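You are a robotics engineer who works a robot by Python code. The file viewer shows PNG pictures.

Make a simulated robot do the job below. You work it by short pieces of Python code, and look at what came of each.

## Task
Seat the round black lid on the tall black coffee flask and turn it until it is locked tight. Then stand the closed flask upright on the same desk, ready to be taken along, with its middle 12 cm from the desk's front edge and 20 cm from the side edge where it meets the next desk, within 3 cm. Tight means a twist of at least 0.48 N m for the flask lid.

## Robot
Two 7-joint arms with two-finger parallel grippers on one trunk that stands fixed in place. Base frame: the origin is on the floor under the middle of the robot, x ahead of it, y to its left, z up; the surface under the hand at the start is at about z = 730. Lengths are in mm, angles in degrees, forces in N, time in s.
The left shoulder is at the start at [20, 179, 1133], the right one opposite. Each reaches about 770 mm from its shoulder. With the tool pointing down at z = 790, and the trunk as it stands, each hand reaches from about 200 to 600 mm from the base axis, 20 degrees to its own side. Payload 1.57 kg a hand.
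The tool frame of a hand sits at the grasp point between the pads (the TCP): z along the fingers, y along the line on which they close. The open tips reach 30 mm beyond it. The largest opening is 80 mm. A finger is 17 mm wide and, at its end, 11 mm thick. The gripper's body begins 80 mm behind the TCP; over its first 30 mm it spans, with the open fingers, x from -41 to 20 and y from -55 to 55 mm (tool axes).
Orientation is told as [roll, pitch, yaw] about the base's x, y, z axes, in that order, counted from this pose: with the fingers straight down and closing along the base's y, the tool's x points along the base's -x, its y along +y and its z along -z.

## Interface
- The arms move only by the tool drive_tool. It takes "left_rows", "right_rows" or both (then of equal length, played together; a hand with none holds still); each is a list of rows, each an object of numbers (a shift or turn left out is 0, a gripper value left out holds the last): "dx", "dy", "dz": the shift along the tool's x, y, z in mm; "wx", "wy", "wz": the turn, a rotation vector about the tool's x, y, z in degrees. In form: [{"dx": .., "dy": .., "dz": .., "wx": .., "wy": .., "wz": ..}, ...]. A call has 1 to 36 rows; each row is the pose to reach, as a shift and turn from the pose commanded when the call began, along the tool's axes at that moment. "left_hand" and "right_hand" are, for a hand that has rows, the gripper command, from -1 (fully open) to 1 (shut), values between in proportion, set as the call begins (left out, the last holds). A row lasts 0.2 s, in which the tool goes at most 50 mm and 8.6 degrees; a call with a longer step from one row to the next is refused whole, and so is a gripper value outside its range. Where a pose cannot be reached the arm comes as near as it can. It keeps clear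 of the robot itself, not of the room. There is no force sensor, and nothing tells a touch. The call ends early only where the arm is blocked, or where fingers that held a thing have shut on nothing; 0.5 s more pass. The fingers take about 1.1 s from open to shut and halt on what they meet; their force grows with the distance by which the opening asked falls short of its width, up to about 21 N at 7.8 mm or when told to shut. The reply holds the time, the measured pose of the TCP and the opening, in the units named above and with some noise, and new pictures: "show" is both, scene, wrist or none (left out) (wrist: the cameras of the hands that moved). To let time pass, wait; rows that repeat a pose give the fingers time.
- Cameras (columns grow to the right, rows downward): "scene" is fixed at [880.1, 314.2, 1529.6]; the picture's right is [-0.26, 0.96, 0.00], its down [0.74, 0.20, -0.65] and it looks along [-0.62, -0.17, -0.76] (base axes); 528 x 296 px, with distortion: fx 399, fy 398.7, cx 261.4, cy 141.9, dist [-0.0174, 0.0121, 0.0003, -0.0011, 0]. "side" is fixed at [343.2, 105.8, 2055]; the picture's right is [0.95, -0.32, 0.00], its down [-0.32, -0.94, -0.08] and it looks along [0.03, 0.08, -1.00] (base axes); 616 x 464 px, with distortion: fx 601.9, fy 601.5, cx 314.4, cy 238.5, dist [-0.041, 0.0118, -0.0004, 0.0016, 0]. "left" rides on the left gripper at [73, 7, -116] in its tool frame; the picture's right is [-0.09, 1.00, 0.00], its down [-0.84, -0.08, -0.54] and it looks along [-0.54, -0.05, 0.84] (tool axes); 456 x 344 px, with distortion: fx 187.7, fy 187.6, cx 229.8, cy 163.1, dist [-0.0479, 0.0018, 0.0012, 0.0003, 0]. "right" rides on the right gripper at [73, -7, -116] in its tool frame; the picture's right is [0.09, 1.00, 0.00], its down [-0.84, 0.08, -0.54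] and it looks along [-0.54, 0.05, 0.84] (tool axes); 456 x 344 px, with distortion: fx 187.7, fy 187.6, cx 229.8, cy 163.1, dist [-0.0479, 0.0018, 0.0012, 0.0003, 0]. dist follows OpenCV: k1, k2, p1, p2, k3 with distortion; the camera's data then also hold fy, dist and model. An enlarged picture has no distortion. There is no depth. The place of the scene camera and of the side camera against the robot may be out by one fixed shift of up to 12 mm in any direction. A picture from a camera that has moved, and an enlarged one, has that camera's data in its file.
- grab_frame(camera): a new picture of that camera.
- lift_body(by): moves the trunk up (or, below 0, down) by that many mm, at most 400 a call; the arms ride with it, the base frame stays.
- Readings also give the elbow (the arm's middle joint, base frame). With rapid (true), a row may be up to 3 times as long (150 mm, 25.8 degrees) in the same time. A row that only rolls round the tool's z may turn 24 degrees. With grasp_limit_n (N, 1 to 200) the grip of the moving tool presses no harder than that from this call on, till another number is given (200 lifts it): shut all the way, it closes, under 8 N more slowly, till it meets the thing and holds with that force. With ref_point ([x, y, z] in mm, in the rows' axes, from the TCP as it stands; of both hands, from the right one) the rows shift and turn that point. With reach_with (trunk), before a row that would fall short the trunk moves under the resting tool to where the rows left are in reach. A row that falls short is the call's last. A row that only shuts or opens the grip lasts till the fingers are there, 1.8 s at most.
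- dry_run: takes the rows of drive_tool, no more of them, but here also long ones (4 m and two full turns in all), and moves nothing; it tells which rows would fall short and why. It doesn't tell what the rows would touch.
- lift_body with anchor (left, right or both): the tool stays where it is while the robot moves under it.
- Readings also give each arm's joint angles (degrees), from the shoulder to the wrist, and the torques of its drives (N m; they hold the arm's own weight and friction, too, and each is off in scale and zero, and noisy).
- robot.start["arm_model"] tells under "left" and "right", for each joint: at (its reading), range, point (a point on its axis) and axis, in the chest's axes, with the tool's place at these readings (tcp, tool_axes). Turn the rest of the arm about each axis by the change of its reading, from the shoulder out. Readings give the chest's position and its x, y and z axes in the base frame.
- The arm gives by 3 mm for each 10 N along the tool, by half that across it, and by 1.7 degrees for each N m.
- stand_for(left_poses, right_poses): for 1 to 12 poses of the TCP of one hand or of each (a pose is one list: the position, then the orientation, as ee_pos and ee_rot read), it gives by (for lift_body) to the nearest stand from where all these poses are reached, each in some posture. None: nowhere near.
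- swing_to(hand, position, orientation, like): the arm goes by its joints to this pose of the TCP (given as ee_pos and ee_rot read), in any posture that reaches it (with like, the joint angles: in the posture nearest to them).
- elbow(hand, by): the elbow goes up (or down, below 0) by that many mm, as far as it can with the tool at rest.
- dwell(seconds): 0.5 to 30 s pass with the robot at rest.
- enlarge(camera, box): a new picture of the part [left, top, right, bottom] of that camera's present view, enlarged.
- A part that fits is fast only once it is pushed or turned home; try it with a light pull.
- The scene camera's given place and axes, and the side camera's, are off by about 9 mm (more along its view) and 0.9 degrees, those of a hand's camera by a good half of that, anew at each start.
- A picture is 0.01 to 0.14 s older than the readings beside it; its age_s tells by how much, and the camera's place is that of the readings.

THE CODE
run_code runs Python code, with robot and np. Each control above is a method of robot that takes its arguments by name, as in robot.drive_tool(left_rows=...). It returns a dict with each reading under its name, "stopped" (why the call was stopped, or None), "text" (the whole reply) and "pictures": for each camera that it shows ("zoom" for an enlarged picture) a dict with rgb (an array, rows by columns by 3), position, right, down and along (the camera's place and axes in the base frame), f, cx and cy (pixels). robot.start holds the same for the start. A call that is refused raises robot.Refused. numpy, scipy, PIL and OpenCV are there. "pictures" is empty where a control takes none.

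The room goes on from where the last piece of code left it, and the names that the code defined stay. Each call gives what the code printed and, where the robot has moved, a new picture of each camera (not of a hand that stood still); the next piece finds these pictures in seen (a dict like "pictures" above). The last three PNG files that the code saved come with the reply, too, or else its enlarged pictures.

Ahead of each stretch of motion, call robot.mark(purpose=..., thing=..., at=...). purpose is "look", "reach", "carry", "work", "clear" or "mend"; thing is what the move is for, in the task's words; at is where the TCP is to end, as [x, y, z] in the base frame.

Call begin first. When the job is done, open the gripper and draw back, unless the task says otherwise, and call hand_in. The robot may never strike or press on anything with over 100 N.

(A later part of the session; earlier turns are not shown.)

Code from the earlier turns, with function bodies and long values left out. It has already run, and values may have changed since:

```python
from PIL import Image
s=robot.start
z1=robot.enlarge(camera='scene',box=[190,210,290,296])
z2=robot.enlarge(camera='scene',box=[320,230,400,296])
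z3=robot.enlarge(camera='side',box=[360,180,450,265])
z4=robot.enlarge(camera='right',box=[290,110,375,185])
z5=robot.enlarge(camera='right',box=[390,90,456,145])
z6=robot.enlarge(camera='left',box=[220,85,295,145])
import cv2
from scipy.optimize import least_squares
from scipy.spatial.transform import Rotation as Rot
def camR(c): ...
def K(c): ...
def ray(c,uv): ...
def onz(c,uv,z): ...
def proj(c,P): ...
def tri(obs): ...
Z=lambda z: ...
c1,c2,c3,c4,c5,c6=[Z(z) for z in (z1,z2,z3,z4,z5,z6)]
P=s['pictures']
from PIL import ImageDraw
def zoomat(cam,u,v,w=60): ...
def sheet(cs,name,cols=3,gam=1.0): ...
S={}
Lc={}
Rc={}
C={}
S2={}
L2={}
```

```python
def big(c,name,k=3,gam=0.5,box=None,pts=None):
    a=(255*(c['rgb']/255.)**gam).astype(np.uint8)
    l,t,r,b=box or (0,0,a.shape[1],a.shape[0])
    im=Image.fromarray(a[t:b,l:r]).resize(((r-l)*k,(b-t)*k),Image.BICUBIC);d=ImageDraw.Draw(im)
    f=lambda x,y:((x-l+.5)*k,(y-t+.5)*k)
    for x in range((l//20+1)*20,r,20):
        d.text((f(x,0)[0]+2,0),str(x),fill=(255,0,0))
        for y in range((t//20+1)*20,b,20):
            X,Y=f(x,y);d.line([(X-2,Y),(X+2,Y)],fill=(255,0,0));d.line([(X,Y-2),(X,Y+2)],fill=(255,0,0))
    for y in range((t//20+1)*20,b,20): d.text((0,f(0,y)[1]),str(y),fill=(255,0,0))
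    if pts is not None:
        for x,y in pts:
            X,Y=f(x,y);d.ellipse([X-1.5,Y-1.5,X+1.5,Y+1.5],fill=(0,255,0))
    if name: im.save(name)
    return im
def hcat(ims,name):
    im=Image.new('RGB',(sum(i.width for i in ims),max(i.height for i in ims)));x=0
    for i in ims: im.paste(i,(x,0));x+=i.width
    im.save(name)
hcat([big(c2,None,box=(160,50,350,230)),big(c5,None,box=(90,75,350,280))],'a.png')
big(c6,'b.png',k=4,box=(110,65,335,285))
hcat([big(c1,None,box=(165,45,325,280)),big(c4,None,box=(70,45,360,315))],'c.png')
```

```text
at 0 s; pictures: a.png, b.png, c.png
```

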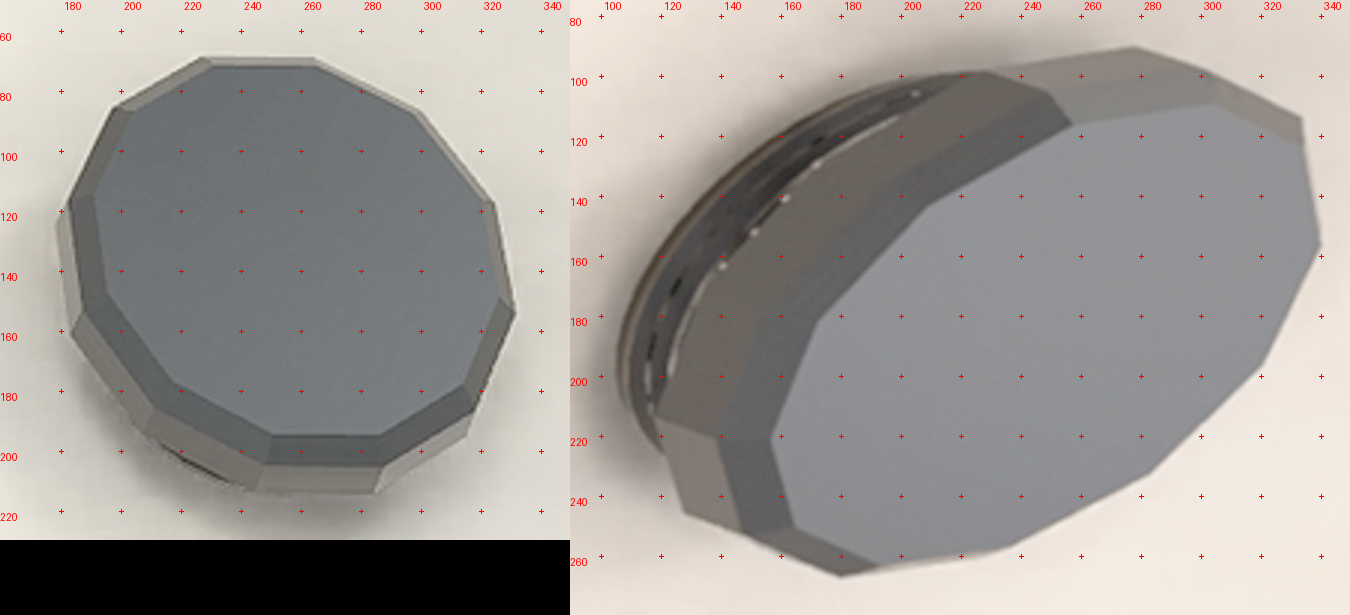

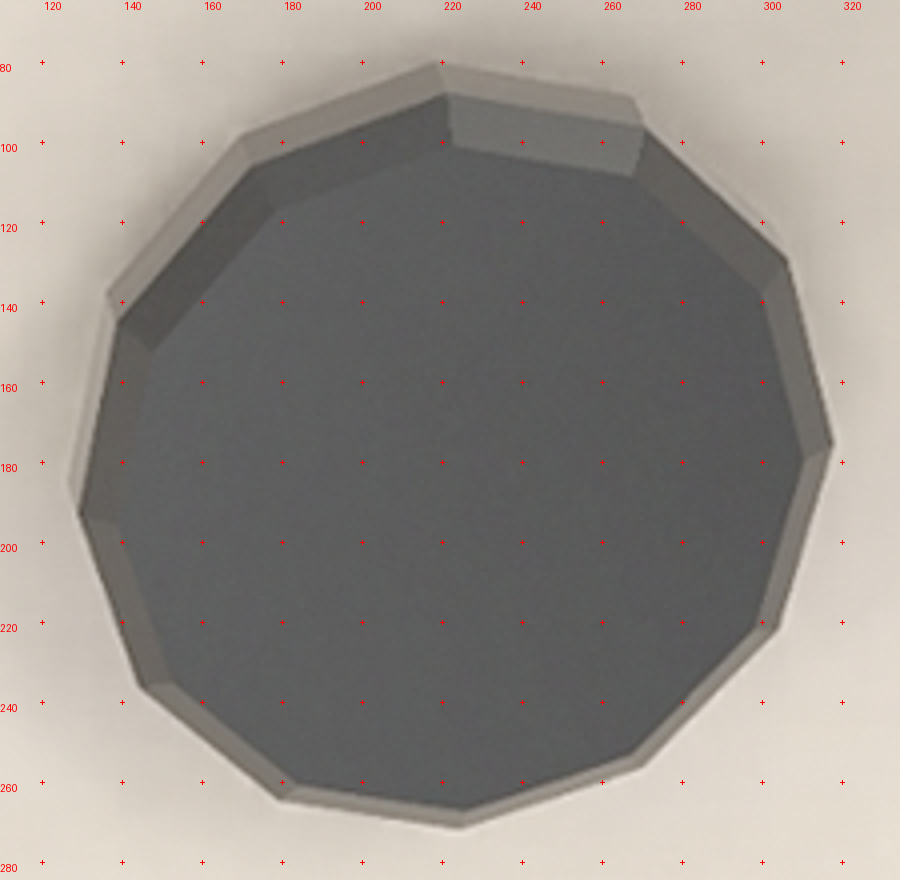

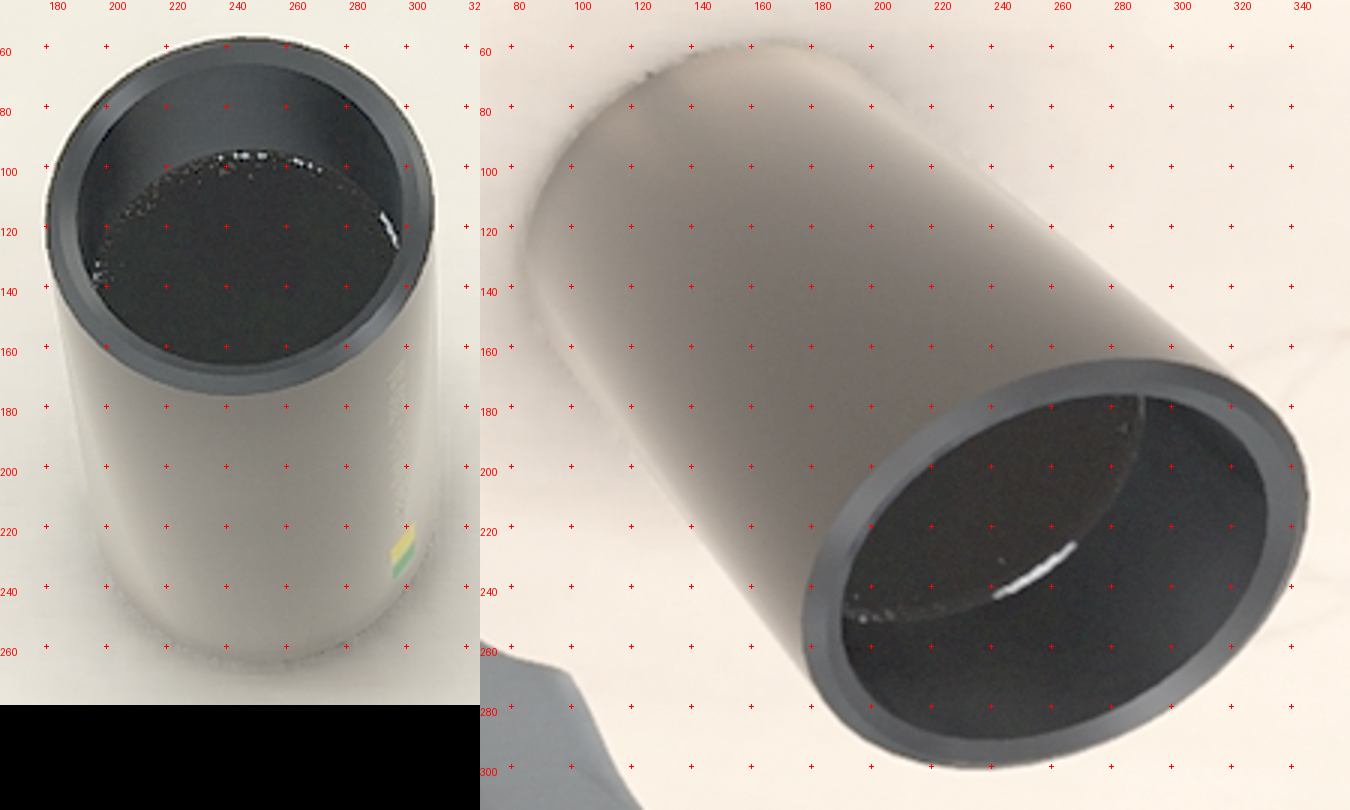

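```python
R0=np.diag([-1.,1,-1])
def rpy2R(r): return Rot.from_euler('xyz',r,degrees=True).as_matrix()@R0
def R2rpy(R): return Rot.from_matrix(R@R0).as_euler('xyz',degrees=True)
def pose(r,h): return np.array(r[h+'_ee_pos'],float),rpy2R(r[h+'_ee_rot'])
def ub(pts,box,k,off=0): return [((x-off)/k-.5+box[0],y/k-.5+box[1]) for x,y in pts]
PAR={};PRI={}
def par(n,v,sig=None):
    PAR[n]=np.array(v,float).ravel()
    if sig is not None: PRI[n]=(PAR[n].copy(),np.array(sig,float)*np.ones(len(PAR[n])))
for n in('scene','side'): par('cam_'+n,np.zeros(6),[.6,.6,.6,8,8,10])
for n in('left','right'): par('cam_'+n,np.zeros(6),[.35,.35,.35,3,3,4])
par('dz',[730],3);par('edge',[285,0],[50,.05]);par('seam',[-168,0],[50,.05])
par('tip',[7,40,30],[2,.5,.7])
par('flask',[562,178,850,35,29,35]) # x y ztop r_out r_in r_base
par('lid',[485,420,0,31,762,35,758,750,28]) # x y phase r_top z_top r z_sh z_bot r_plug
def fix(c,n,p=None):
    e=(p or PAR)['cam_'+n];R=camR(c);d=dict(c)
    d['position']=np.array(c['position'])+e[3:]@R
    R2=Rot.from_rotvec(np.radians(e[:3])).as_matrix()@R
    d['right'],d['down'],d['along']=R2
    return d
_R={}
def pj(c,n,p,P):
    if id(c) not in _R: _R[id(c)]=(camR(c),c)
    R=_R[id(c)][0];e=p['cam_'+n]
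    q=((np.reshape(P,(-1,3))-c['position'])@R.T-e[3:])@p['_R'+n].T
    return q[:,:2]/q[:,2:]*c['f']+[c['cx'],c['cy']]
OBS=[]
def o_pt(n,c,uv,fn,sig=1.5,tag=''):
    OBS.append((f'{n}:{tag}',lambda p:(pj(c,n,p,fn(p))[0]-uv)/sig))
def o_curve(n,c,uvs,fn,sig=1.5,tag=''):
    uvs=np.array(uvs,float).reshape(-1,2)
    def f(p):
        q=pj(c,n,p,fn(p));m=(q[1:]+q[:-1])/2;t=q[1:]-q[:-1];t/=np.linalg.norm(t,axis=1,keepdims=True)
        i=np.argmin(((uvs[:,None]-m[None])**2).sum(2),1);d=uvs-m[i]
        return (d[:,0]*t[i,1]-d[:,1]*t[i,0])/sig
    OBS.append((f'{n}:{tag}',f))
def o_line(n,c,uvs,which,sig=2):
    for uv in uvs:
        g=onz(c,[uv],730)[0]
        if which=='edge': fn=lambda p,g=g:np.array([[p['edge'][0]+p['edge'][1]*y,y,p['dz'][0]] for y in (g[1]-20,g[1]+20)])
        else: fn=lambda p,g=g:np.array([[x,p['seam'][0]+p['seam'][1]*(x-400),p['dz'][0]] for x in (g[0]-20,g[0]+20)])
        o_curve(n,c,[uv],fn,sig,which)
def mark_(name,obs,h=None,sig=1.5):
    if name not in PAR:
        g=onz(obs[0][1],[obs[0][2]],730+(h or 0))[0];par(name,g[:2] if h is not None else g)
    for n,c,uv in obs:
        o_pt(n,c,np.array(uv,float),(lambda p:np.r_[p[name],p['dz'][0]+h]) if h is not None else (lambda p:p[name]),sig,name)
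TH=np.linspace(0,2*np.pi,181)
def circ(x,y,z,r,th=TH): return np.c_[x+r*np.cos(th),y+r*np.sin(th),np.full(len(th),z)]
def lidring(p,w):
    x,y,ph,rt,zt,r,zs,zb,rp=p['lid'];th=np.radians(ph+30*np.arange(12))
    return circ(x,y,*{'t':(zt,rt),'s':(zs,r),'b':(zb,r)}[w],th)
def o_lid(n,c,uvs,w,ctr_uv,sig=1.,ph0=0):
    z={'t':762,'s':758,'b':750}[w];ctr=onz(c,[ctr_uv],762)[0];g=onz(c,uvs,z)-ctr
    a=np.degrees(np.arctan2(g[:,1],g[:,0]));idx=np.round((a-ph0)/30).astype(int)%12
    print(n,w,(a+15)%30-15)
    uvs=np.array(uvs)
    OBS.append((f'{n}:lid{w}',lambda p:((pj(c,n,p,lidring(p,w)[idx])-uvs)/sig).ravel()))
fl_out=lambda p:circ(*p['flask'][:3],p['flask'][3]);fl_in=lambda p:circ(*p['flask'][:3],p['flask'][4]);fl_base=lambda p:circ(*p['flask'][:2],p['dz'][0]+1,p['flask'][5])
mark_('ringA',[('side',S['ring'],(247,299)),('left',Lc['ring'],(184,133)),('right',Rc['ring'],(173,146)),('scene',C['ring'],(222,275))],0,2.5)
mark_('ringB',[('side',S['ring'],(359,166)),('left',Lc['ring'],(273,234))],0,2.5)
mark_('stirA',[('side',S['stir'],(360,380)),('left',Lc['stir'],(180,231)),('right',Rc['stir'],(80,229))],1)
mark_('stirB',[('side',S['stir'],(256,86))],1)
mark_('papA',[('side',S['paper'],(51,228)),('scene',C['paper'],(342,141))],0.3)
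mark_('papB',[('side',S['paper'],(558,239)),('left',Lc['paper'],(207,184))],0.3)
mark_('cable',[('side',S2['mon'],(238,149)),('left',Lc['mon'],(430,137)),('right',Rc['mon'],(304,154))],4,2.5)
mark_('bookA',[('side',S2['book1'],(299,221)),('right',Rc['book'],(404,171))])
mark_('bookB',[('side',S2['book2'],(366,218)),('right',Rc['book'],(59,209))])
mark_('bookC',[('side',S2['book2'],(597,59)),('right',Rc['book'],(99,312))])
mark_('bookD',[('side',S2['book1'],(548,81)),('right',Rc['book'],(415,280))])
corner=lambda p:np.array([p['edge'][0]+p['edge'][1]*-168,p['seam'][0]+p['seam'][1]*-115,p['dz'][0]])
o_pt('side',S['corner'],np.array([252,232.]),corner,2,'corner');o_pt('scene',C['corner'],np.array([301,219.]),corner,2,'corner')
o_line('side',S['corner'],[(174,0),(328,461)],'edge');o_line('side',S2['edge'],[(220,0),(373,461)],'edge');o_line('side',S['paper'],[(0,170),(97,461)],'edge')
o_line('scene',C['paper'],[(0,41),(527,158)],'edge');o_line('scene',C['corner'],[(0,153),(527,268)],'edge')
o_line('left',L2['e1'],[(0,207),(455,148)],'edge');o_line('left',L2['e2'],[(0,74),(455,15)],'edge');o_line('right',Rc['edge'],[(0,35),(455,96)],'edge')
o_line('side',S['corner'],[(500,147)],'seam');o_line('side',S2['book2'],[(0,430),(615,217)],'seam')
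o_line('scene',C['seam'],[(362,0),(180,295)],'seam',3);o_line('left',L2['s1'],[(0,35),(245,346)],'seam',3);o_line('left',L2['s2'],[(103,0),(350,314)],'seam',3)
o_line('right',L2['rs1'],[(223,0),(240,346)],'seam',3);o_line('right',L2['rs2'],[(220,0),(238,346)],'seam',3)
# robot marks
AM=s['arm_model']
def tipfn(r,h,sx,sy):
    t,R=pose(r,h);return lambda p:t+R@(p['tip']*[sx,sy,1])
for h,cz,uv in(('left',S['lw'],(292,167)),('right',S['rw'],(358,290))):
    t,R=pose(s,h);w=t-210*R[:,2];o_pt('side',cz,np.array(uv,float),lambda p,w=w:w,3,'wrist')
for h,cz,uv,sx,sy in[('left',Lc['f1'],(269,116),1,-1),('left',Lc['f1'],(298,220),-1,-1),('left',Lc['f2'],(168,109),1,1),('left',Lc['f2'],(162,221),-1,1),
  ('right',Rc['f1'],(299,89),1,-1),('right',Rc['f1'],(304,187),-1,-1),('right',Rc['stir'],(309,75),1,1),('right',Rc['stir'],(285,170),-1,1)]:
    o_pt(h,cz,np.array(uv,float),tipfn(s,h,sx,sy),4,'tip')
for h,cz,uv,sx,sy in[('right',C['rf'],(247,227),-1,-1),('right',C['rf'],(268,192),1,-1),('right',C['corner'],(283,163),-1,1),('left',C['lf'],(112,187),-1,-1),('left',C['lf'],(401,247),-1,1)]:
    o_pt('scene',cz,np.array(uv,float),tipfn(s,h,sx,sy),4,'tip')
def lidobs(n,c,box,k,off,t,sh,b):
    T=ub(t,box,k,off);ctr=proj(c,onz(c,T,762).mean(0))[0]
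    o_lid(n,c,T,'t',ctr,1.5)
    if sh:o_lid(n,c,ub(sh,box,k,off),'s',ctr,1.5)
    if b:o_lid(n,c,ub(b,box,k,off),'b',ctr,1.5)
lidobs('scene',c2,(160,50),3,0,[(212,66),(315,66),(414,114),(481,200),(498,297),(464,385),(381,435),(272,435),(173,383),(108,294),(93,196),(131,112)],[(515,313),(474,411),(383,466),(265,464),(155,409),(83,310),(69,201),(113,107),(203,57),(316,58),(494,203)],[(466,436),(374,493),(257,491),(71,334),(56,226)])
lidobs('right',c5,(90,75),3,570,[(1073,124),(927,206),(819,321),(771,440),(794,527),(880,565),(1011,547),(1151,473),(1262,366),(1321,246),(1302,147),(1214,103)],[(1049,91),(718,437),(744,533),(840,576),(1301,118),(1208,70)],[(655,416),(683,512),(985,70),(1135,46)])
lidobs('left',c6,(110,65),4,0,[(453,146),(633,177),(763,294),(804,459),(757,622),(632,753),(463,810),(296,784),(171,681),(118,523),(153,352),(276,210)],[(447,93),(645,127),(788,258),(833,444),(779,628),(644,767),(459,829),(279,800),(140,688),(79,514),(118,322),(252,167)],[(439,62),(633,95),(242,134),(106,292),(68,482)])
o_curve('right',c5,ub([(617,360),(640,280),(700,195),(780,128),(870,85)],(90,75),3,570),lambda p:circ(*p['lid'][:2],p['dz'][0]+1,p['lid'][8]),2,'plug')
o_curve('scene',c1,ub([(46,220),(240,37),(434,205),(235,395)],(165,45),3),fl_out,1,'fout');o_curve('scene',c1,ub([(77,218),(240,64),(403,208),(237,366)],(165,45),3),fl_in,1,'fin');o_curve('scene',c1,ub([(255,672),(130,617),(380,622)],(165,45),3),fl_base,2,'fbase')
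o_curve('right',c4,ub([(802,625),(975,769),(1309,497),(1135,358)],(70,45),3,480),fl_out,1,'fout');o_curve('right',c4,ub([(842,620),(985,739),(1268,512),(1125,394)],(70,45),3,480),fl_in,1,'fin');o_curve('right',c4,ub([(770,40),(650,73),(578,135),(524,250)],(70,45),3,480),fl_base,2,'fbase')
o_curve('side',c3,[(205,233),(300,139),(395,233),(300,327)],fl_out,1,'fout');o_curve('side',c3,[(168,265),(255,353)],fl_base,2,'fbase')
def withR(p):
    p=dict(p)
    for n in('scene','side','left','right'): p['_R'+n]=Rot.from_rotvec(np.radians(p['cam_'+n][:3])).as_matrix()
    return p
def solve(show=('dz','edge','seam','tip','flask','lid','cam_scene','cam_side','cam_left','cam_right'),thr=2):
    names=list(PAR);ix=np.cumsum([0]+[len(PAR[n]) for n in names])
    un=lambda x:withR({n:x[ix[i]:ix[i+1]] for i,n in enumerate(names)})
    def res(x):
        p=un(x);return np.concatenate([np.ravel(f(p)) for _,f in OBS]+[(p[n]-m)/sg for n,(m,sg) in PRI.items()])
    r=least_squares(res,np.concatenate([PAR[n] for n in names]),loss='soft_l1',f_scale=2,x_scale='jac',max_nfev=40)
    p=un(r.x);sd=np.sqrt(np.diag(np.linalg.pinv(r.jac.T@r.jac)))
    for i,n in enumerate(names):
        PAR[n]=p[n].copy()
        if n in show: print(n,PAR[n],'+-',sd[ix[i]:ix[i+1]])
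    print('cost',r.cost,len(r.fun))
    for t,f in OBS:
        e=np.ravel(f(p))
        if abs(e).max()>thr: print('  ',t,e)
solve()
```

```text
scene t [ 0.97  0.48 -0.18 -0.62  0.07  0.5   0.86  0.06  0.12 -0.25  0.1   0.49]
scene s [ 0.25 -0.02  0.4   0.1   0.14 -0.32 -0.25 -0.66 -0.28 -0.46  0.29]
scene b [-0.23  0.16  0.71  0.01  0.85]
right t [ 0.14  0.03 -0.28  0.53  0.05 -0.56  0.14  0.45 -0.31 -0.25  0.64 -0.23]
right s [-0.42  0.05 -0.08  0.09 -0.16 -1.96]
right b [-1.01 -1.71  0.56  1.41]
left t [ 0.26  0.08 -0.08  0.32  1.25  0.58 -0.1  -0.18  0.24  0.2   0.47  0.23]
left s [ 0.24  0.34  0.12 -0.09  0.1   0.4  -0.01  0.47  0.77  0.54  0.21  0.26]
left b [-0.15  0.72 -0.1   0.11 -0.14]
cam_scene [-0.88 -0.36  0.3   0.75 -4.21 -0.8 ] +- [0.14 0.12 0.08 1.67 1.92 1.09]
cam_side [-0.29 -0.06  0.17  0.74 -2.86 11.38] +- [0.09 0.1  0.09 1.8  1.79 1.6 ]
cam_left [-0.28  0.13 -0.15  1.63 -0.97 13.33] +- [0.14 0.09 0.1  0.39 0.59 0.99]
cam_right [-0.14 -0.19  0.06  1.76 -2.7  -4.08] +- [0.13 0.1  0.08 0.43 0.59 0.95]
dz [730.75] +- [1.4]
edge [280.8  -0. ] +- [0.85 0.  ]
seam [-160.9   -0. ] +- [0.86 0.  ]
tip [ 8.14 40.78 29.84] +- [0.21 0.25 0.66]
flask [558.35 180.81 855.15  34.76  29.25  34.88] +- [0.5  0.41 0.97 0.14 0.18 0.42]
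lid [479.23 419.15   0.01  30.94 760.05  34.42 756.34 747.1   28.32] +- [0.68 0.5  0.16 0.11 1.17 0.11 1.17 1.2  0.7 ]
cost 46.98400096943431 337
   right:ringA [ 4.25 -1.63]
   scene:ringA [-2.21  1.14]
   right:bookD [-7.44  0.84]
at 0 s; pictures: none, as the robot has not moved
```

```python
OBS[:]=[o for o in OBS if o[0] not in('right:bookD','right:ringA','side:bookD')];PAR.pop('bookD')
def fk(h,q,chest):
    m=AM[h];R=np.eye(3);t=np.zeros(3);pts=[]
    for i in range(7):
        a=np.array(m['axis'][i]);a=a/np.linalg.norm(a);p=np.array(m['point'][i]);pts.append(R@p+t+chest)
        Ri=Rot.from_rotvec(a*np.radians(q[i]-m['at'][i])).as_matrix()
        t=R@(p-Ri@p)+t;R=R@Ri
    return R@np.array(m['tcp'])+t+chest,R@np.array(m['tool_axes']).T,np.array(pts)
def ik(h,P,R,q0,chest,w=0.02):
    rg=np.array(AM[h]['range']);q0=np.clip(q0,rg[:,0]+.01,rg[:,1]-.01)
    def f(q):
        p,r,_=fk(h,q,chest);return np.r_[p-P,3*np.degrees(Rot.from_matrix(r@R.T).as_rotvec()),w*(q-q0)]
    r=least_squares(f,q0,bounds=(rg[:,0],rg[:,1]));return r.x,np.linalg.norm(r.fun[:6])
def sideR(az,tilt,up=True):
    a,t=np.radians([az,tilt]);z=np.array([np.cos(a)*np.cos(t),np.sin(a)*np.cos(t),-np.sin(t)])
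    x=np.array([np.cos(a)*np.sin(t),np.sin(a)*np.sin(t),np.cos(t)])*(1 if up else -1)
    return np.c_[x,np.cross(z,x),z]
ch=np.array(s['chest position'])
qr=np.array(s['right_joint angles']);ql=np.array(s['left_joint angles'])
rng=np.random.default_rng(0)
for dzc in (0,-80):
  for up in (True,False):
    for az,tilt in((45,15),(65,15),(85,15),(65,25)):
        out=[]
        for Pt in ([558,181,795],[401,41,795]):
            q,e=ik('right',np.array(Pt),sideR(az,tilt,up),qr if not out else out[0][0],ch+[0,0,dzc]);out.append((q,e))
        print(dzc,up,az,tilt,[(q.round(0),round(e,1)) for q,e in out])
for dzc in (0,-80):
  for yaw in (105,135,165):
    q=ql.copy();q[6]+=yaw
    for Pt in([479,419,830],[479,419,772],[558,181,915],[558,181,880]):
        q,e=ik('left',np.array(Pt),rpy2R([0,0,yaw]),q,ch+[0,0,dzc]);print(dzc,yaw,Pt,q.round(0),round(e,1))
```

```text
0 True 45 15 [(array([ 46.,  -1., -72.,  50., -43.,  -5., -91.]), np.float64(0.1)), (array([  -9.,    5.,  -20.,  108., -131.,   33.,  -48.]), np.float64(0.1))]
0 True 65 15 [(array([  50.,  -12.,  -40.,   20.,  -63.,   37., -105.]), np.float64(0.0)), (array([ 31.,  39., -69.,  98., -59.,   9., -79.]), np.float64(0.0))]
0 True 85 15 [(array([  57.,  -12.,  -49.,   12.,  -58.,   51., -107.]), np.float64(34.2)), (array([ 31.,  31., -55.,  82., -58.,  45., -89.]), np.float64(0.0))]
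0 True 65 25 [(array([ 52.,  -7., -54.,  33., -79.,  31., -74.]), np.float64(0.0)), (array([  16.,   30.,  -43.,  103., -113.,   36.,  -38.]), np.float64(0.0))]
0 False 45 15 [(array([  41.,   -4.,  -59.,   50., -154.,    4., -172.]), np.float64(0.0)), (array([   6.,   27.,  -45.,  107., -164.,   17., -172.]), np.float64(1.5))]
0 False 65 15 [(array([  63.,  -10., -119.,   21., -142.,  -34., -129.]), np.float64(0.2)), (array([  42.,   41.,  -85.,   98., -157.,   -6., -154.]), np.float64(0.0))]
0 False 85 15 [(array([  65.,  -12., -129.,   12., -150.,  -49., -117.]), np.float64(34.2)), (array([  70.,   33., -120.,   82., -152.,  -34., -145.]), np.float64(0.0))]
0 False 65 25 [(array([  72.,   -8., -129.,   33., -141.,  -23., -120.]), np.float64(0.1)), (array([  54.,   42.,  -95.,  103., -164.,    6., -139.]), np.float64(0.0))]
-80 True 45 15 [(array([  26.,  -23.,  -13.,   69., -149.,   36.,  -46.]), np.float64(0.0)), (array([  -9.,   -6.,  -13.,  122., -142.,   53.,  -42.]), np.float64(0.0))]
-80 True 65 15 [(array([ 49.,   0., -52.,  54., -83.,  29., -63.]), np.float64(0.0)), (array([  18.,   34.,  -42.,  112., -107.,   31.,  -35.]), np.float64(0.0))]
-80 True 85 15 [(array([  64.,  -12.,  -46.,   12.,  -62.,   58., -100.]), np.float64(11.4)), (array([ 34.,  36., -52.,  96., -66.,  44., -70.]), np.float64(0.0))]
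-80 True 65 25 [(array([  52.,   -1.,  -50.,   56., -105.,   38.,  -43.]), np.float64(0.0)), (array([  22.,   32.,  -40.,  116., -120.,   46.,  -21.]), np.float64(0.0))]
-80 False 45 15 [(array([  45.,    2.,  -60.,   69., -164.,   20., -156.]), np.float64(0.0)), (array([   9.,   29.,  -42.,  122., -164.,   33., -167.]), np.float64(0.0))]
-80 False 65 15 [(array([  76.,    4., -112.,   54., -136.,  -17., -137.]), np.float64(0.1)), (array([  51.,   47.,  -85.,  112., -155.,    4., -148.]), np.float64(0.0))]
-80 False 85 15 [(array([  72.,  -12., -130.,   12., -151.,  -56., -109.]), np.float64(11.4)), (array([  81.,   39., -119.,   96., -155.,  -27., -136.]), np.float64(0.0))]
-80 False 65 25 [(array([  87.,   -0., -127.,   56., -134.,  -14., -123.]), np.float64(0.1)), (array([  71.,   46., -102.,  116., -161.,   12., -130.]), np.float64(0.0))]
0 105 [479, 419, 830] [ 67.  51. -65.  54.  75. -87. 105.] 0.0
0 105 [479, 419, 772] [ 62.  47. -66.  45.  75. -79. 101.] 0.0
0 105 [558, 181, 915] [ 81.  21. -69.  46.  71. -97. 128.] 0.0
0 105 [558, 181, 880] [ 78.  21. -69.  45.  71. -93. 127.] 0.0
0 135 [479, 419, 830] [ 67.  51. -65.  54.  75. -87. 135.] 0.0
0 135 [479, 419, 772] [ 62.  47. -66.  45.  75. -79. 131.] 0.0
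0 135 [558, 181, 915] [ 81.  21. -69.  46.  71. -97. 158.] 0.0
0 135 [558, 181, 880] [ 78.  21. -69.  45.  71. -93. 157.] 0.0
0 165 [479, 419, 830] [ 67.  51. -65.  54.  74. -87. 165.] 0.0
0 165 [479, 419, 772] [ 62.  47. -65.  45.  74. -79. 161.] 0.0
0 165 [558, 181, 915] [  68.    6.  -15.   46.   18. -112.  172.] 0.0
0 165 [558, 181, 880] [  65.    6.  -16.   45.   18. -108.  172.] 0.0
-80 105 [479, 419, 830] [ 75.  54. -64.  58.  75. -97. 106.] 0.0
-80 105 [479, 419, 772] [ 69.  52. -65.  56.  75. -89. 105.] 0.0
-80 105 [558, 181, 915] [  90.   19.  -67.   43.   73. -105.  126.] 0.0
-80 105 [558, 181, 880] [  86.   21.  -68.   46.   72. -102.  127.] 0.0
-80 135 [479, 419, 830] [ 75.  54. -64.  58.  75. -97. 136.] 0.0
-80 135 [479, 419, 772] [ 69.  52. -65.  56.  75. -89. 135.] 0.0
-80 135 [558, 181, 915] [  90.   19.  -67.   43.   73. -105.  156.] 0.0
-80 135 [558, 181, 880] [  86.   21.  -68.   46.   72. -102.  157.] 0.0
-80 165 [479, 419, 830] [ 75.  54. -64.  58.  75. -97. 166.] 0.0
-80 165 [479, 419, 772] [ 69.  52. -64.  56.  75. -90. 165.] 0.0
-80 165 [558, 181, 915] [  82.    7.  -23.   34.   26. -115.  172.] 6.9
-80 165 [558, 181, 880] [  75.    7.  -17.   42.   21. -115.  172.] 3.7
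at 0 s; pictures: none, as the robot has not moved
```

```python
from scipy.spatial.transform import Slerp
CMD={h:pose(s,h) for h in('left','right')}
def prof(n,a=0.25):
    t=(np.arange(n)+.5)/n;v=np.minimum(1,np.minimum(t,1-t)/a);return np.cumsum(v)/v.sum()
def bez(pts,u):
    pts=[np.array(p,float) for p in pts]
    while len(pts)>1: pts=[(1-u)*a+u*b for a,b in zip(pts,pts[1:])]
    return pts[0]
def path(start,P,R,n,via=(),a=0.25):
    p0,Rs=start;R=Rs if R is None else R;w=Rot.from_matrix(Rs.T@R).as_rotvec()
    return [(bez([p0,*via,P],u),Rs@Rot.from_rotvec(w*u).as_matrix()) for u in prof(n,a)]
def rows(h,ps):
    p0,Rs=CMD[h];out=[]
    for p,R in ps:
        d=Rs.T@(p-p0);w=np.degrees(Rot.from_matrix(Rs.T@R).as_rotvec())
        out.append({k:round(float(v),3) for k,v in zip(('dx','dy','dz','wx','wy','wz'),np.r_[d,w])})
    return out
LOG=[]
def go(left=None,right=None,quiet=False,**kw):
    a={h+'_rows':rows(h,ps) for h,ps in(('left',left),('right',right)) if ps}
    r=robot.drive_tool(**a,**kw);LOG.append(r)
    for h,ps in(('left',left),('right',right)):
        if ps: CMD[h]=ps[-1] if not r['stopped'] else pose(r,h)
    if not quiet or r['stopped']: print(r['text'])
    return r
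RR=sideR(62,15);RL=rpy2R([0,0,135])
F=np.array([558.4,180.8,800]);G=np.array([400.8,40.6,800])
pr=path(CMD['right'],F-90*RR[:,2],RR,22);pl=path(CMD['left'],[479.2,419.2,830],RL,22)
print(robot.dry_run(left_rows=rows('left',pl),right_rows=rows('right',pr))['text'])
print(robot.dry_run(right_rows=rows('right',pr+[(F-5*RR[:,2],RR),(F+[0,0,25],RR),(G+[0,0,25],RR),(G,RR)]))['text'])
print(robot.dry_run(left_rows=rows('left',pl+[(np.array([479.2,419.2,778]),RL),(np.array([479.2,419.2,900]),RL),(np.array([558,181,915]),RL)]+[(np.array([558,181,888]),rpy2R([0,0,135-a])) for a in(0,80,160,240,300,320,330)]))['text'])
print(robot.stand_for(left_poses=[[479,419,778,0,0,135],[558,181,888,0,0,135]],right_poses=[list(F)+list(R2rpy(RR)),list(G)+list(R2rpy(RR))])['text'])
for dzc in(0,-50):
  q=qr
  for p,R in pr[::3]+[(F-5*RR[:,2],RR),((F+G)/2+[0,0,25],RR),(G,RR)]:
    q,e=ik('right',p,R,q,ch+[0,0,dzc]);print(dzc,p,q.round(0),round(e,1),fk('right',q,ch+[0,0,dzc])[2][3])
```

```text
every row is in reach
every row is in reach
every row is in reach
by: None
0 [ 465.69  -47.46 1044.18] [  94.   18.  -72.   75.  -91.  110. -122.] 0.0 [ 304.5  -245.01 1162.96]
0 [ 469.99  -34.91 1025.87] [  91.   18.  -70.   72.  -89.  106. -117.] 0.0 [ 305.82 -244.86 1146.69]
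0 [478.88  -8.96 988.04] [  83.   19.  -66.   69.  -85.   96. -104.] 0.0 [ 303.66 -251.15 1108.41]
0 [488.34  18.66 947.77] [ 72.  21. -62.  70. -82.  82. -92.] 0.0 [ 292.25 -262.72 1060.88]
0 [497.8   46.29 907.5 ] [ 61.  23. -58.  73. -81.  66. -81.] 0.0 [ 270.61 -270.35 1009.64]
0 [507.26  73.91 867.23] [ 49.  21. -55.  75. -83.  46. -71.] 0.0 [ 241.4  -264.53  959.69]
0 [515.01  96.51 834.28] [ 39.  17. -53.  73. -84.  30. -64.] 0.0 [ 215.14 -244.24  923.21]
0 [517.59 104.04 823.29] [ 37.  15. -52.  72. -84.  25. -62.] 0.0 [ 206.23 -233.52  912.37]
0 [556.13 176.54 801.29] [ 44.  -7. -41.  37. -75.  31. -90.] 0.0 [ 234.53 -123.52  940.34]
0 [479.6 110.7 825. ] [  25.   12.  -41.   83. -105.   32.  -52.] 0.0 [ 162.95 -223.27  880.25]
0 [400.8  40.6 800. ] [   9.   27.  -37.  101. -100.   29.  -57.] 0.0 [  85.49 -294.41  871.06]
-50 [ 465.69  -47.46 1044.18] [ 100.   16.  -70.   68.  -88.  114. -124.] 0.0 [ 302.5  -232.16 1142.16]
-50 [ 469.99  -34.91 1025.87] [  97.   16.  -68.   66.  -86.  111. -118.] 0.0 [ 305.31 -233.02 1125.93]
-50 [478.88  -8.96 988.04] [  88.   18.  -64.   65.  -82.  101. -104.] 0.0 [ 306.52 -243.24 1086.57]
-50 [488.34  18.66 947.77] [ 78.  21. -60.  69. -80.  86. -89.] 0.0 [ 298.32 -260.64 1036.31]
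-50 [497.8   46.29 907.5 ] [ 66.  24. -57.  76. -80.  69. -75.] 0.0 [ 278.87 -274.53  981.9 ]
-50 [507.26  73.91 867.23] [ 53.  24. -55.  80. -85.  48. -61.] 0.0 [ 251.28 -275.25  929.3 ]
-50 [515.01  96.51 834.28] [ 44.  21. -54.  82. -93.  31. -48.] 0.0 [ 226.38 -260.53  890.32]
-50 [517.59 104.04 823.29] [ 41.  19. -54.  81. -97.  26. -43.] 0.0 [ 218.02 -251.9   878.48]
-50 [556.13 176.54 801.29] [ 45.  -1. -49.  54. -88.  27. -64.] 0.0 [ 240.2  -154.67  890.16]
-50 [479.6 110.7 825. ] [  29.   15.  -42.   92. -114.   34.  -36.] 0.0 [ 177.55 -238.3   842.23]
-50 [400.8  40.6 800. ] [  13.   31.  -39.  110. -111.   30.  -38.] 0.0 [ 101.84 -315.07  835.92]
at 0 s; pictures: scene, side
```

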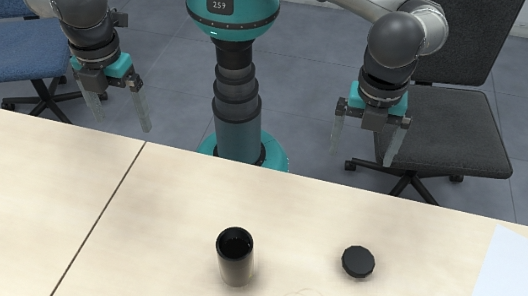

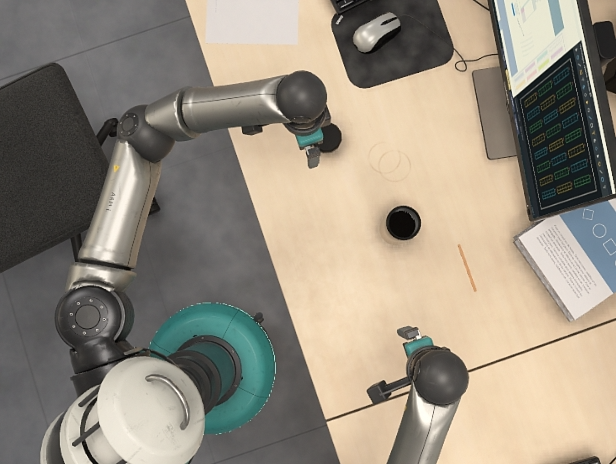

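```python
print(R2rpy(RR))
f=lambda a:[float(x) for x in a]
for kw in(dict(left_poses=[[479,419,778,0,0,135]]),dict(left_poses=[[558,181,888,0,0,135]]),dict(right_poses=[f(F)+f(R2rpy(RR))]),dict(right_poses=[f(G)+f(R2rpy(RR))]),
  dict(left_poses=[[558,181,888,0,0,135]],right_poses=[f(F)+f(R2rpy(RR))])):
    print(kw,robot.stand_for(**kw)['text'])
L=pl+[(np.array([479.2,419.2,778]),RL),(np.array([479.2,419.2,900]),RL),(np.array([558,181,915]),RL)]+[(np.array([558,181,886]),rpy2R([0,0,135-a])) for a in(0,45,90,135,180,225,270,300,320,330)]
Rr=pr+[(F-5*RR[:,2],RR)]*(len(L)-len(pr))
r=robot.dry_run(left_rows=rows('left',L),right_rows=rows('right',Rr));print(r)
```

```text
[  -0.   75. -118.]
{'left_poses': [[479, 419, 778, 0, 0, 135]]} by: -100.0
{'left_poses': [[558, 181, 888, 0, 0, 135]]} by: None
{'right_poses': [[558.4, 180.8, 800.0, -2.5444437451708134e-14, 74.99999999999999, -117.99999999999999]]} by: -100.0
{'right_poses': [[400.8, 40.6, 800.0, -2.5444437451708134e-14, 74.99999999999999, -117.99999999999999]]} by: 0.0
{'left_poses': [[558, 181, 888, 0, 0, 135]], 'right_poses': [[558.4, 180.8, 800.0, -2.5444437451708134e-14, 74.99999999999999, -117.99999999999999]]} by: None
{'stopped': None, 'text': 'every row is in reach', 'every row is in reach': '', 'pictures': {}}
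at 0 s; pictures: scene, side
```

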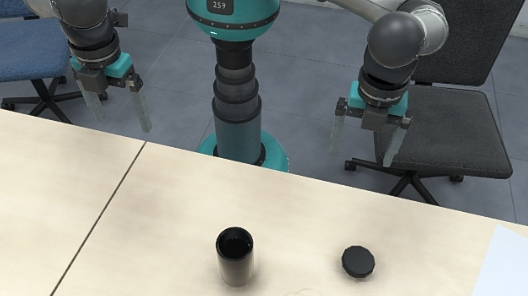

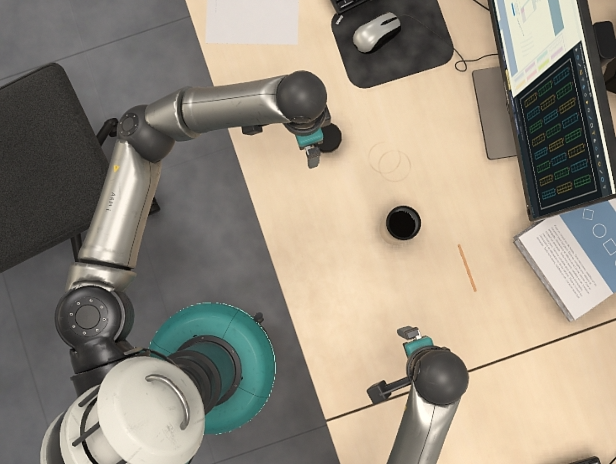

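```python
robot.mark(purpose='reach',thing='round black lid (left hand) and coffee flask (right hand)',at=[479.2,419.2,815])
r=robot.lift_body(by=-60);print(r['text'])
dzc=r['chest position'][2]-s['chest position'][2]
for h in CMD: CMD[h]=((CMD[h][0]+[0,0,-60]+pose(r,h)[0])/2,CMD[h][1])
pr=path(CMD['right'],F-85*RR[:,2],RR,22,via=[[480,20,850]]);pl=path(CMD['left'],[479.2,419.2,815],RL,22,via=[[470,412,900]])
t=robot.dry_run(left_rows=rows('left',pl),right_rows=rows('right',pr))['text'];print(t)
if t.startswith('every'): r=go(left=pl,right=pr)
print(CMD['left'][0],CMD['right'][0])
```

```text
time_s: 1.3
left_ee_pos: [416.2, 366.5, 970.2]
left_ee_rot: [-0.1, 0.0, 0.0]
left_finger_gap: 79.9
left_joint angles: [82.4, 62.3, -57.6, 85.1, 83.9, -115.1, 20.4]
left_joint torques: [10.59, 1.84, 5.45, 1.25, 0.05, 0.05, -0.02]
left_elbow: [176.4, 424.2, 1065.9]
right_ee_pos: [465.6, -48.5, 986.1]
right_ee_rot: [0.0, 0.0, 0.0]
right_finger_gap: 79.9
right_joint angles: [94.4, 18.1, -71.8, 74.3, -91.2, 109.9, -123.3]
right_joint torques: [12.22, 2.09, 3.02, 1.87, -0.01, -0.06, 0.08]
right_elbow: [304.1, -243.8, 1106.8]
trunk travel left (down, up): [-126.0, 444.0]
chest position: [-0.1, 0.2, 1074.3]
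chest axes: [[1.0, 0.0, 0.0002], [0.0, 1.0, 0.0001], [-0.0002, -0.0001, 1.0]]
every row is in reach
time_s: 6.2
left_ee_pos: [478.9, 419.1, 814.3]
left_ee_rot: [0.1, 0.1, 134.9]
left_finger_gap: 79.9
left_joint angles: [72.6, 53.1, -67.1, 56.2, 76.6, -91.4, 135.8]
left_joint torques: [13.15, 2.69, 5.04, 1.19, 0.13, -0.07, -0.08]
left_elbow: [211.3, 399.1, 1023.7]
right_ee_pos: [520.1, 108.4, 821.7]
right_ee_rot: [0.6, 75.1, -117.5]
right_finger_gap: 79.9
right_joint angles: [50.0, 22.4, -67.8, 80.8, -89.7, 16.5, -38.7]
right_joint torques: [11.35, 1.77, 3.43, 4.8, 0.18, -0.49, 0.15]
right_elbow: [237.8, -268.3, 899.5]
left joints allow a turn about the tool's z of: [300.0, -30.0]
right joints allow a turn about the tool's z of: [350.0, -130.0]
trunk travel left (down, up): [-126.0, 444.0]
chest position: [-0.7, -0.5, 1073.2]
chest axes: [[1.0, 0.0, 0.0], [0.0, 1.0, 0.0], [0.0, 0.0, 1.0]]
[479.2 419.2 815. ] [519.85 108.31 822.  ]
at 6 s; pictures: scene, right, left, side
```

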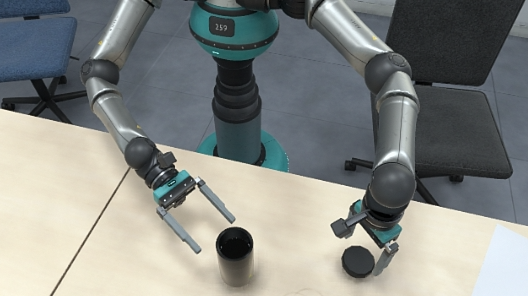

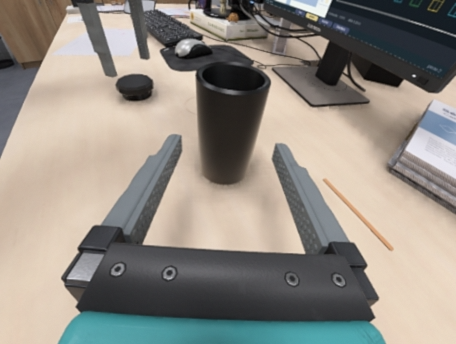

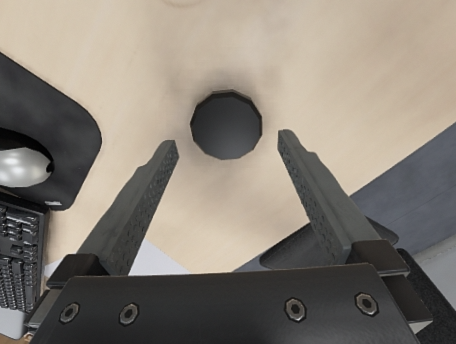

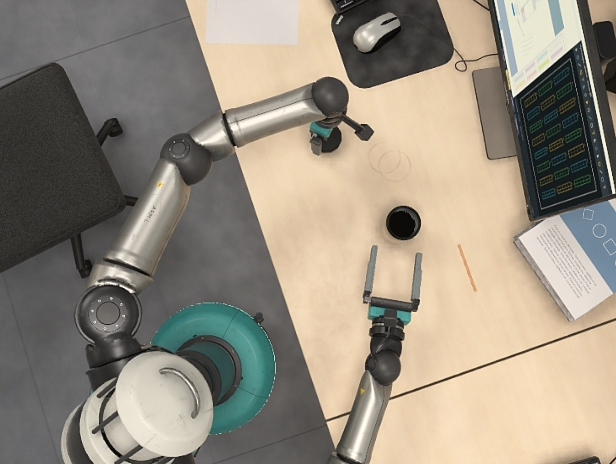

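```python
r1=LOG[-1]
A={}
A['l']=zoomat('left',227,125,120);A['rl']=zoomat('right',128,72,90);A['rf']=zoomat('right',233,85,100);A['rb']=zoomat('right',226,165,80)
A['sf']=zoomat('side',397,250,110);A['cf']=zoomat('scene',215,235,100)
def model(p,r):
    th=TH[::5]
    pts=[lidring(p,w) for w in 'tsb']+[fl_out(p)[::5],fl_in(p)[::5],fl_base(p)[::5],circ(*p['lid'][:2],p['dz'][0]+1,p['lid'][8],th)]
    pts+=[[tipfn(r,h,sx,sy)(p)] for h in('left','right') for sx in(1,-1) for sy in(1,-1)]
    return np.vstack(pts)
def ov(c,n,r,k=2,gam=.55,P=None):
    p=withR(PAR);return big(c,None,k=k,gam=gam,pts=pj(c,n,p,model(p,r) if P is None else P))
hcat([ov(A['l'],'left',r1),ov(A['rl'],'right',r1)],'a.png')
hcat([ov(A['rf'],'right',r1),ov(A['rb'],'right',r1)],'b.png')
hcat([ov(A['sf'],'side',r1,1),ov(A['cf'],'scene',r1)],'c.png')
for k in A: print(k,A[k]['position'],A[k]['along'])
```

```text
l [525.  364.1 931.6] [-0.35  0.42 -0.84]
rl [470.9  30.1 922.5] [ 0.36  0.57 -0.74]
rf [470.9  30.1 922.5] [ 0.36  0.57 -0.74]
rb [470.9  30.1 922.5] [ 0.36  0.57 -0.74]
sf [ 343.2  105.8 2055. ] [ 0.03  0.08 -1.  ]
cf [ 880.1  314.2 1529.6] [-0.62 -0.17 -0.76]
at 6 s; pictures: a.png, b.png, c.png
```

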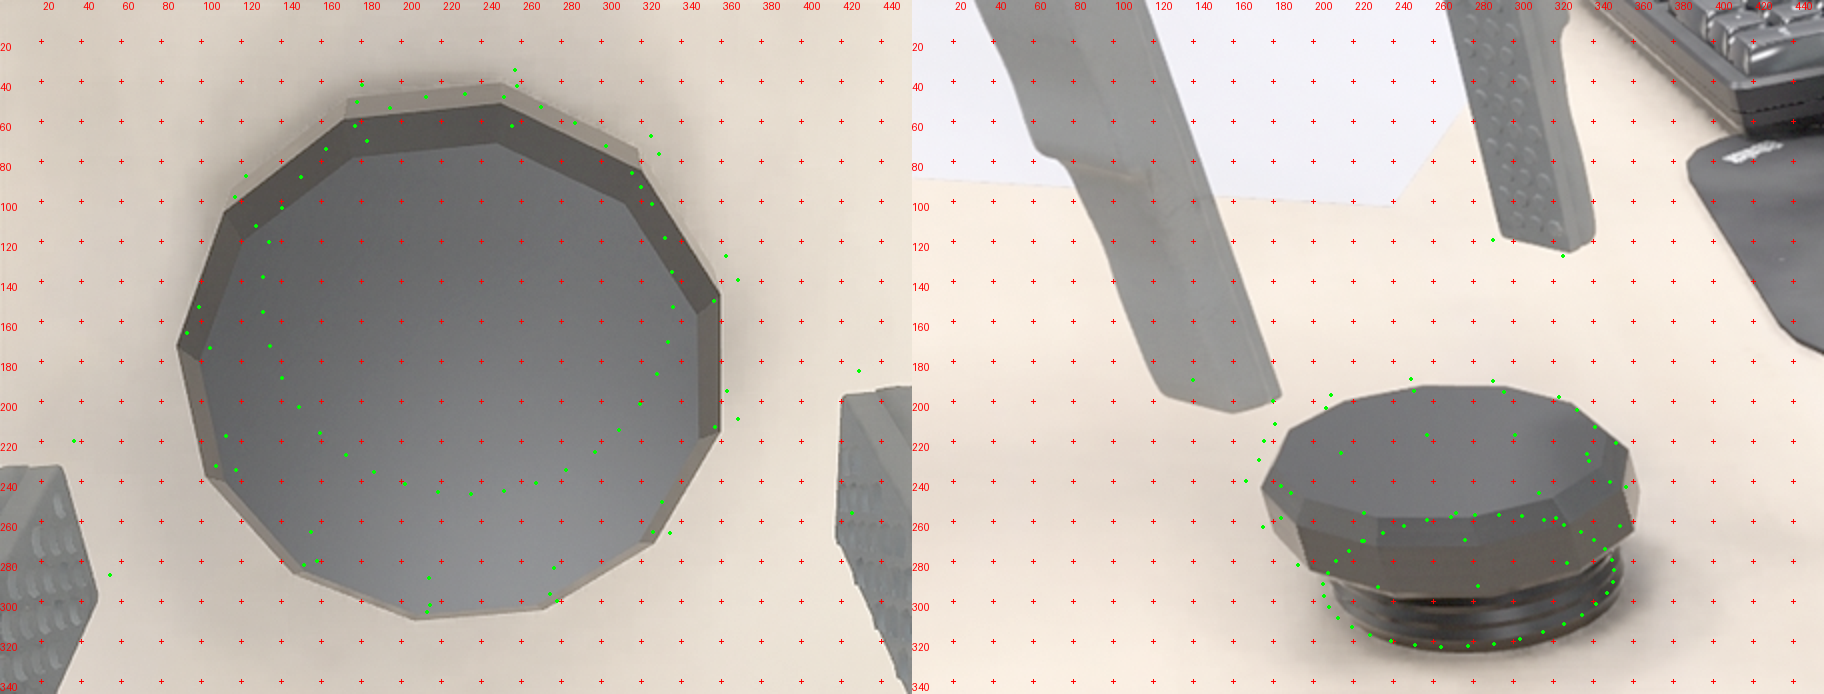

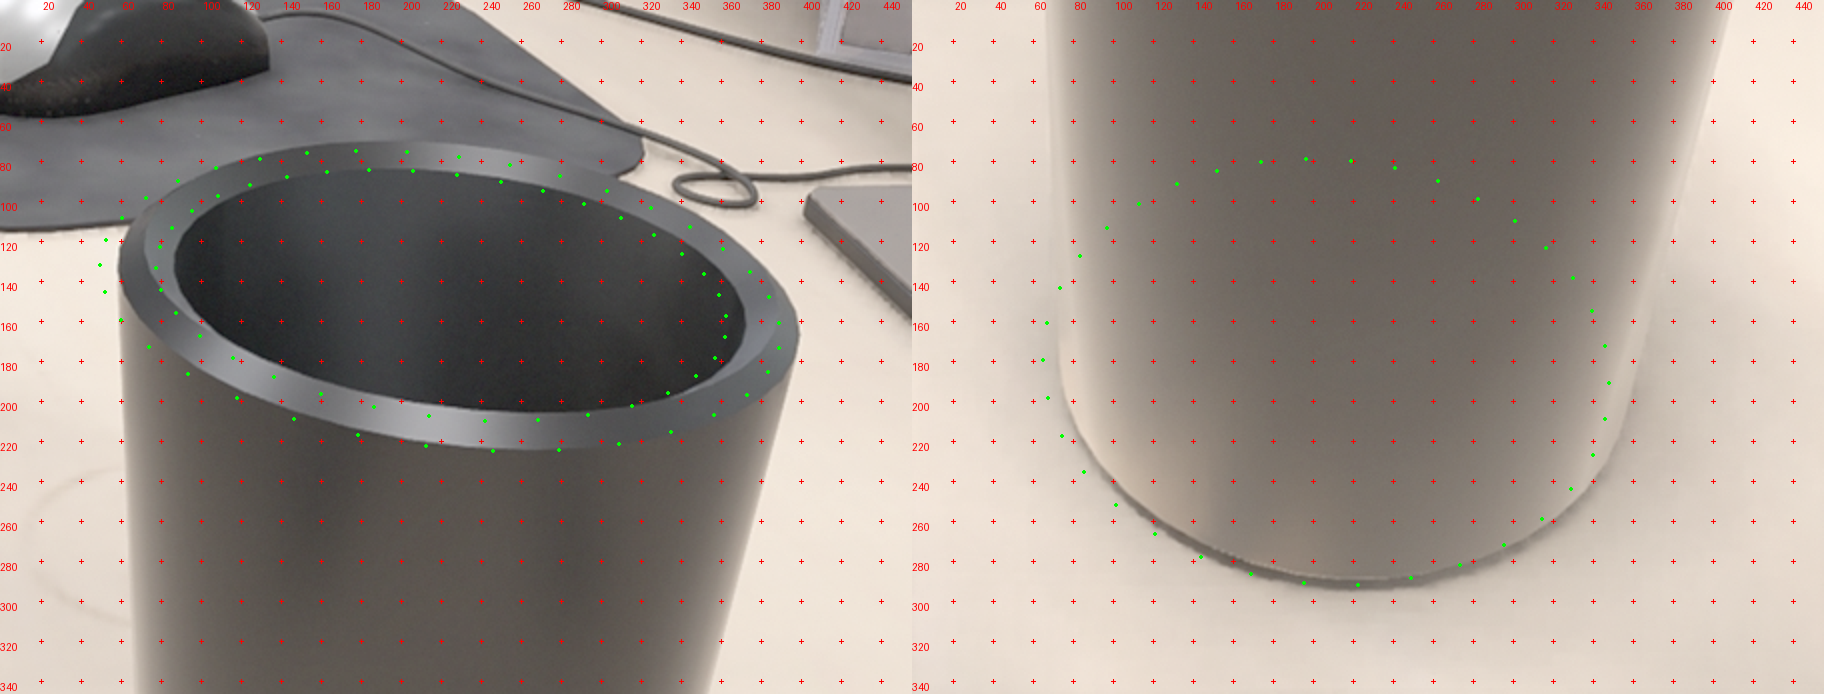

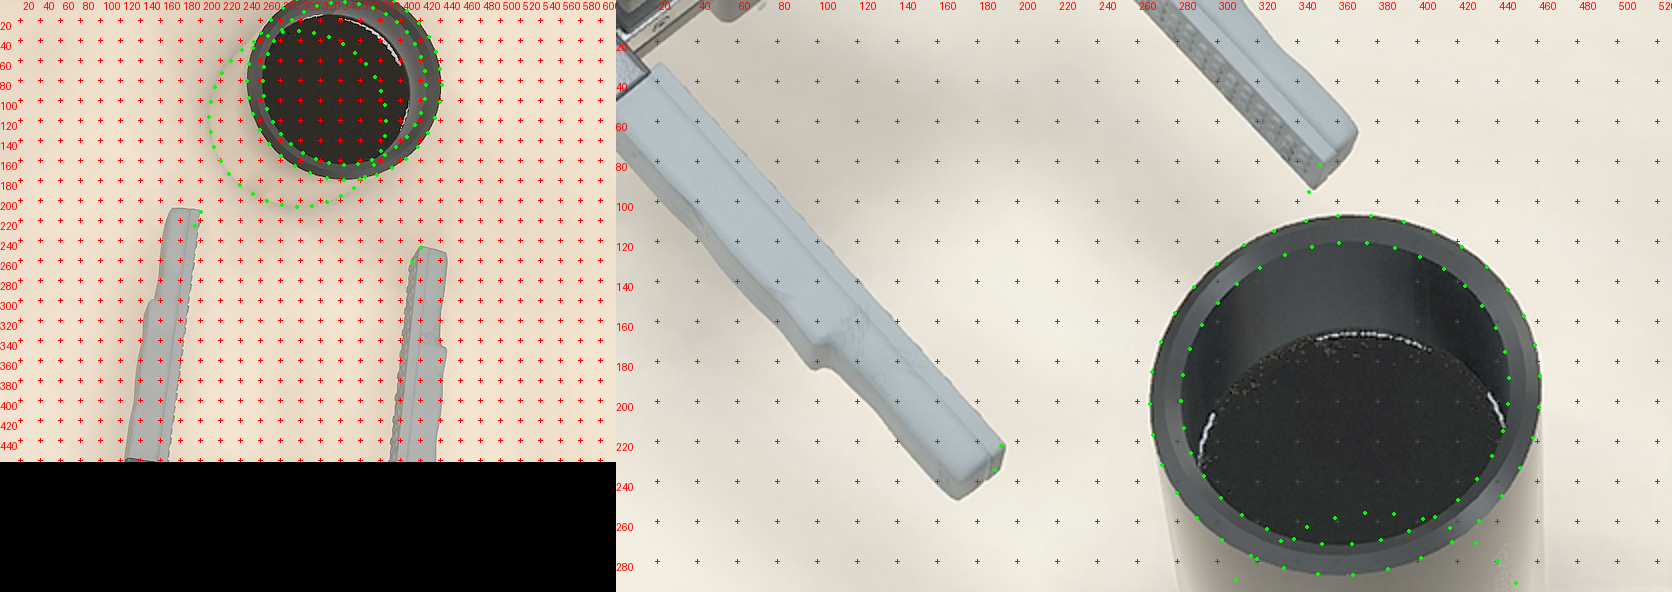

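```python
for h,cs in(('left',[(s,c6),(r1,A['l']),(r1,seen['left'])]),('right',[(s,c4),(r1,A['rf']),(r1,seen['right'])])):
    for r,c in cs:
        t,R=pose(r,h);print(h,R.T@(c['position']-t),(camR(c)@R).round(4).tolist())
for r in(s,r1):
    for h in('left','right'):
        p,R,_=fk(h,r[h+'_joint angles'],np.array(r['chest position']));print(h,p,r[h+'_ee_pos'],R2rpy(R))
g=robot.grab_frame(camera='left');print(g['text'],g['pictures']['left']['position'])
```

```text
left [  74.1    8.3 -116.9] [[-0.0922, 0.9957, 0.0018], [-0.8369, -0.0765, -0.5419], [-0.5395, -0.0514, 0.8404]]
left [  71.7     6.37 -117.16] [[-0.092, 0.9958, 0.0002], [-0.8366, -0.0772, -0.5424], [-0.5401, -0.05, 0.8401]]
left [  71.7     6.37 -117.16] [[-0.092, 0.9958, 0.0002], [-0.8366, -0.0772, -0.5424], [-0.5401, -0.05, 0.8401]]
right [  72.7   -7.8 -115.2] [[0.0923, 0.9957, 0.0001], [-0.8371, 0.0777, -0.5415], [-0.5392, 0.0499, 0.8407]]
right [  73.71   -6.28 -115.06] [[0.0936, 0.9956, -0.0008], [-0.8363, 0.0781, -0.5426], [-0.5402, 0.0515, 0.84]]
right [  73.71   -6.28 -115.06] [[0.0936, 0.9956, -0.0008], [-0.8363, 0.0781, -0.5426], [-0.5402, 0.0515, 0.84]]
left [ 416.69  366.93 1029.63] [415.5, 366.8, 1029.4] [-0.02  0.07  0.02]
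right [ 467.38  -48.87 1045.57] [465.4, -48.3, 1045.4] [ 0.   -0.06  0.02]
left [478.93 419.18 815.55] [478.9, 419.1, 814.3] [  0.02   0.12 134.95]
right [519.83 108.63 821.81] [520.1, 108.4, 821.7] [   0.89   75.01 -117.23]
taken [525.  364.1 931.6]
at 6 s; pictures: none, as the robot has not moved
```

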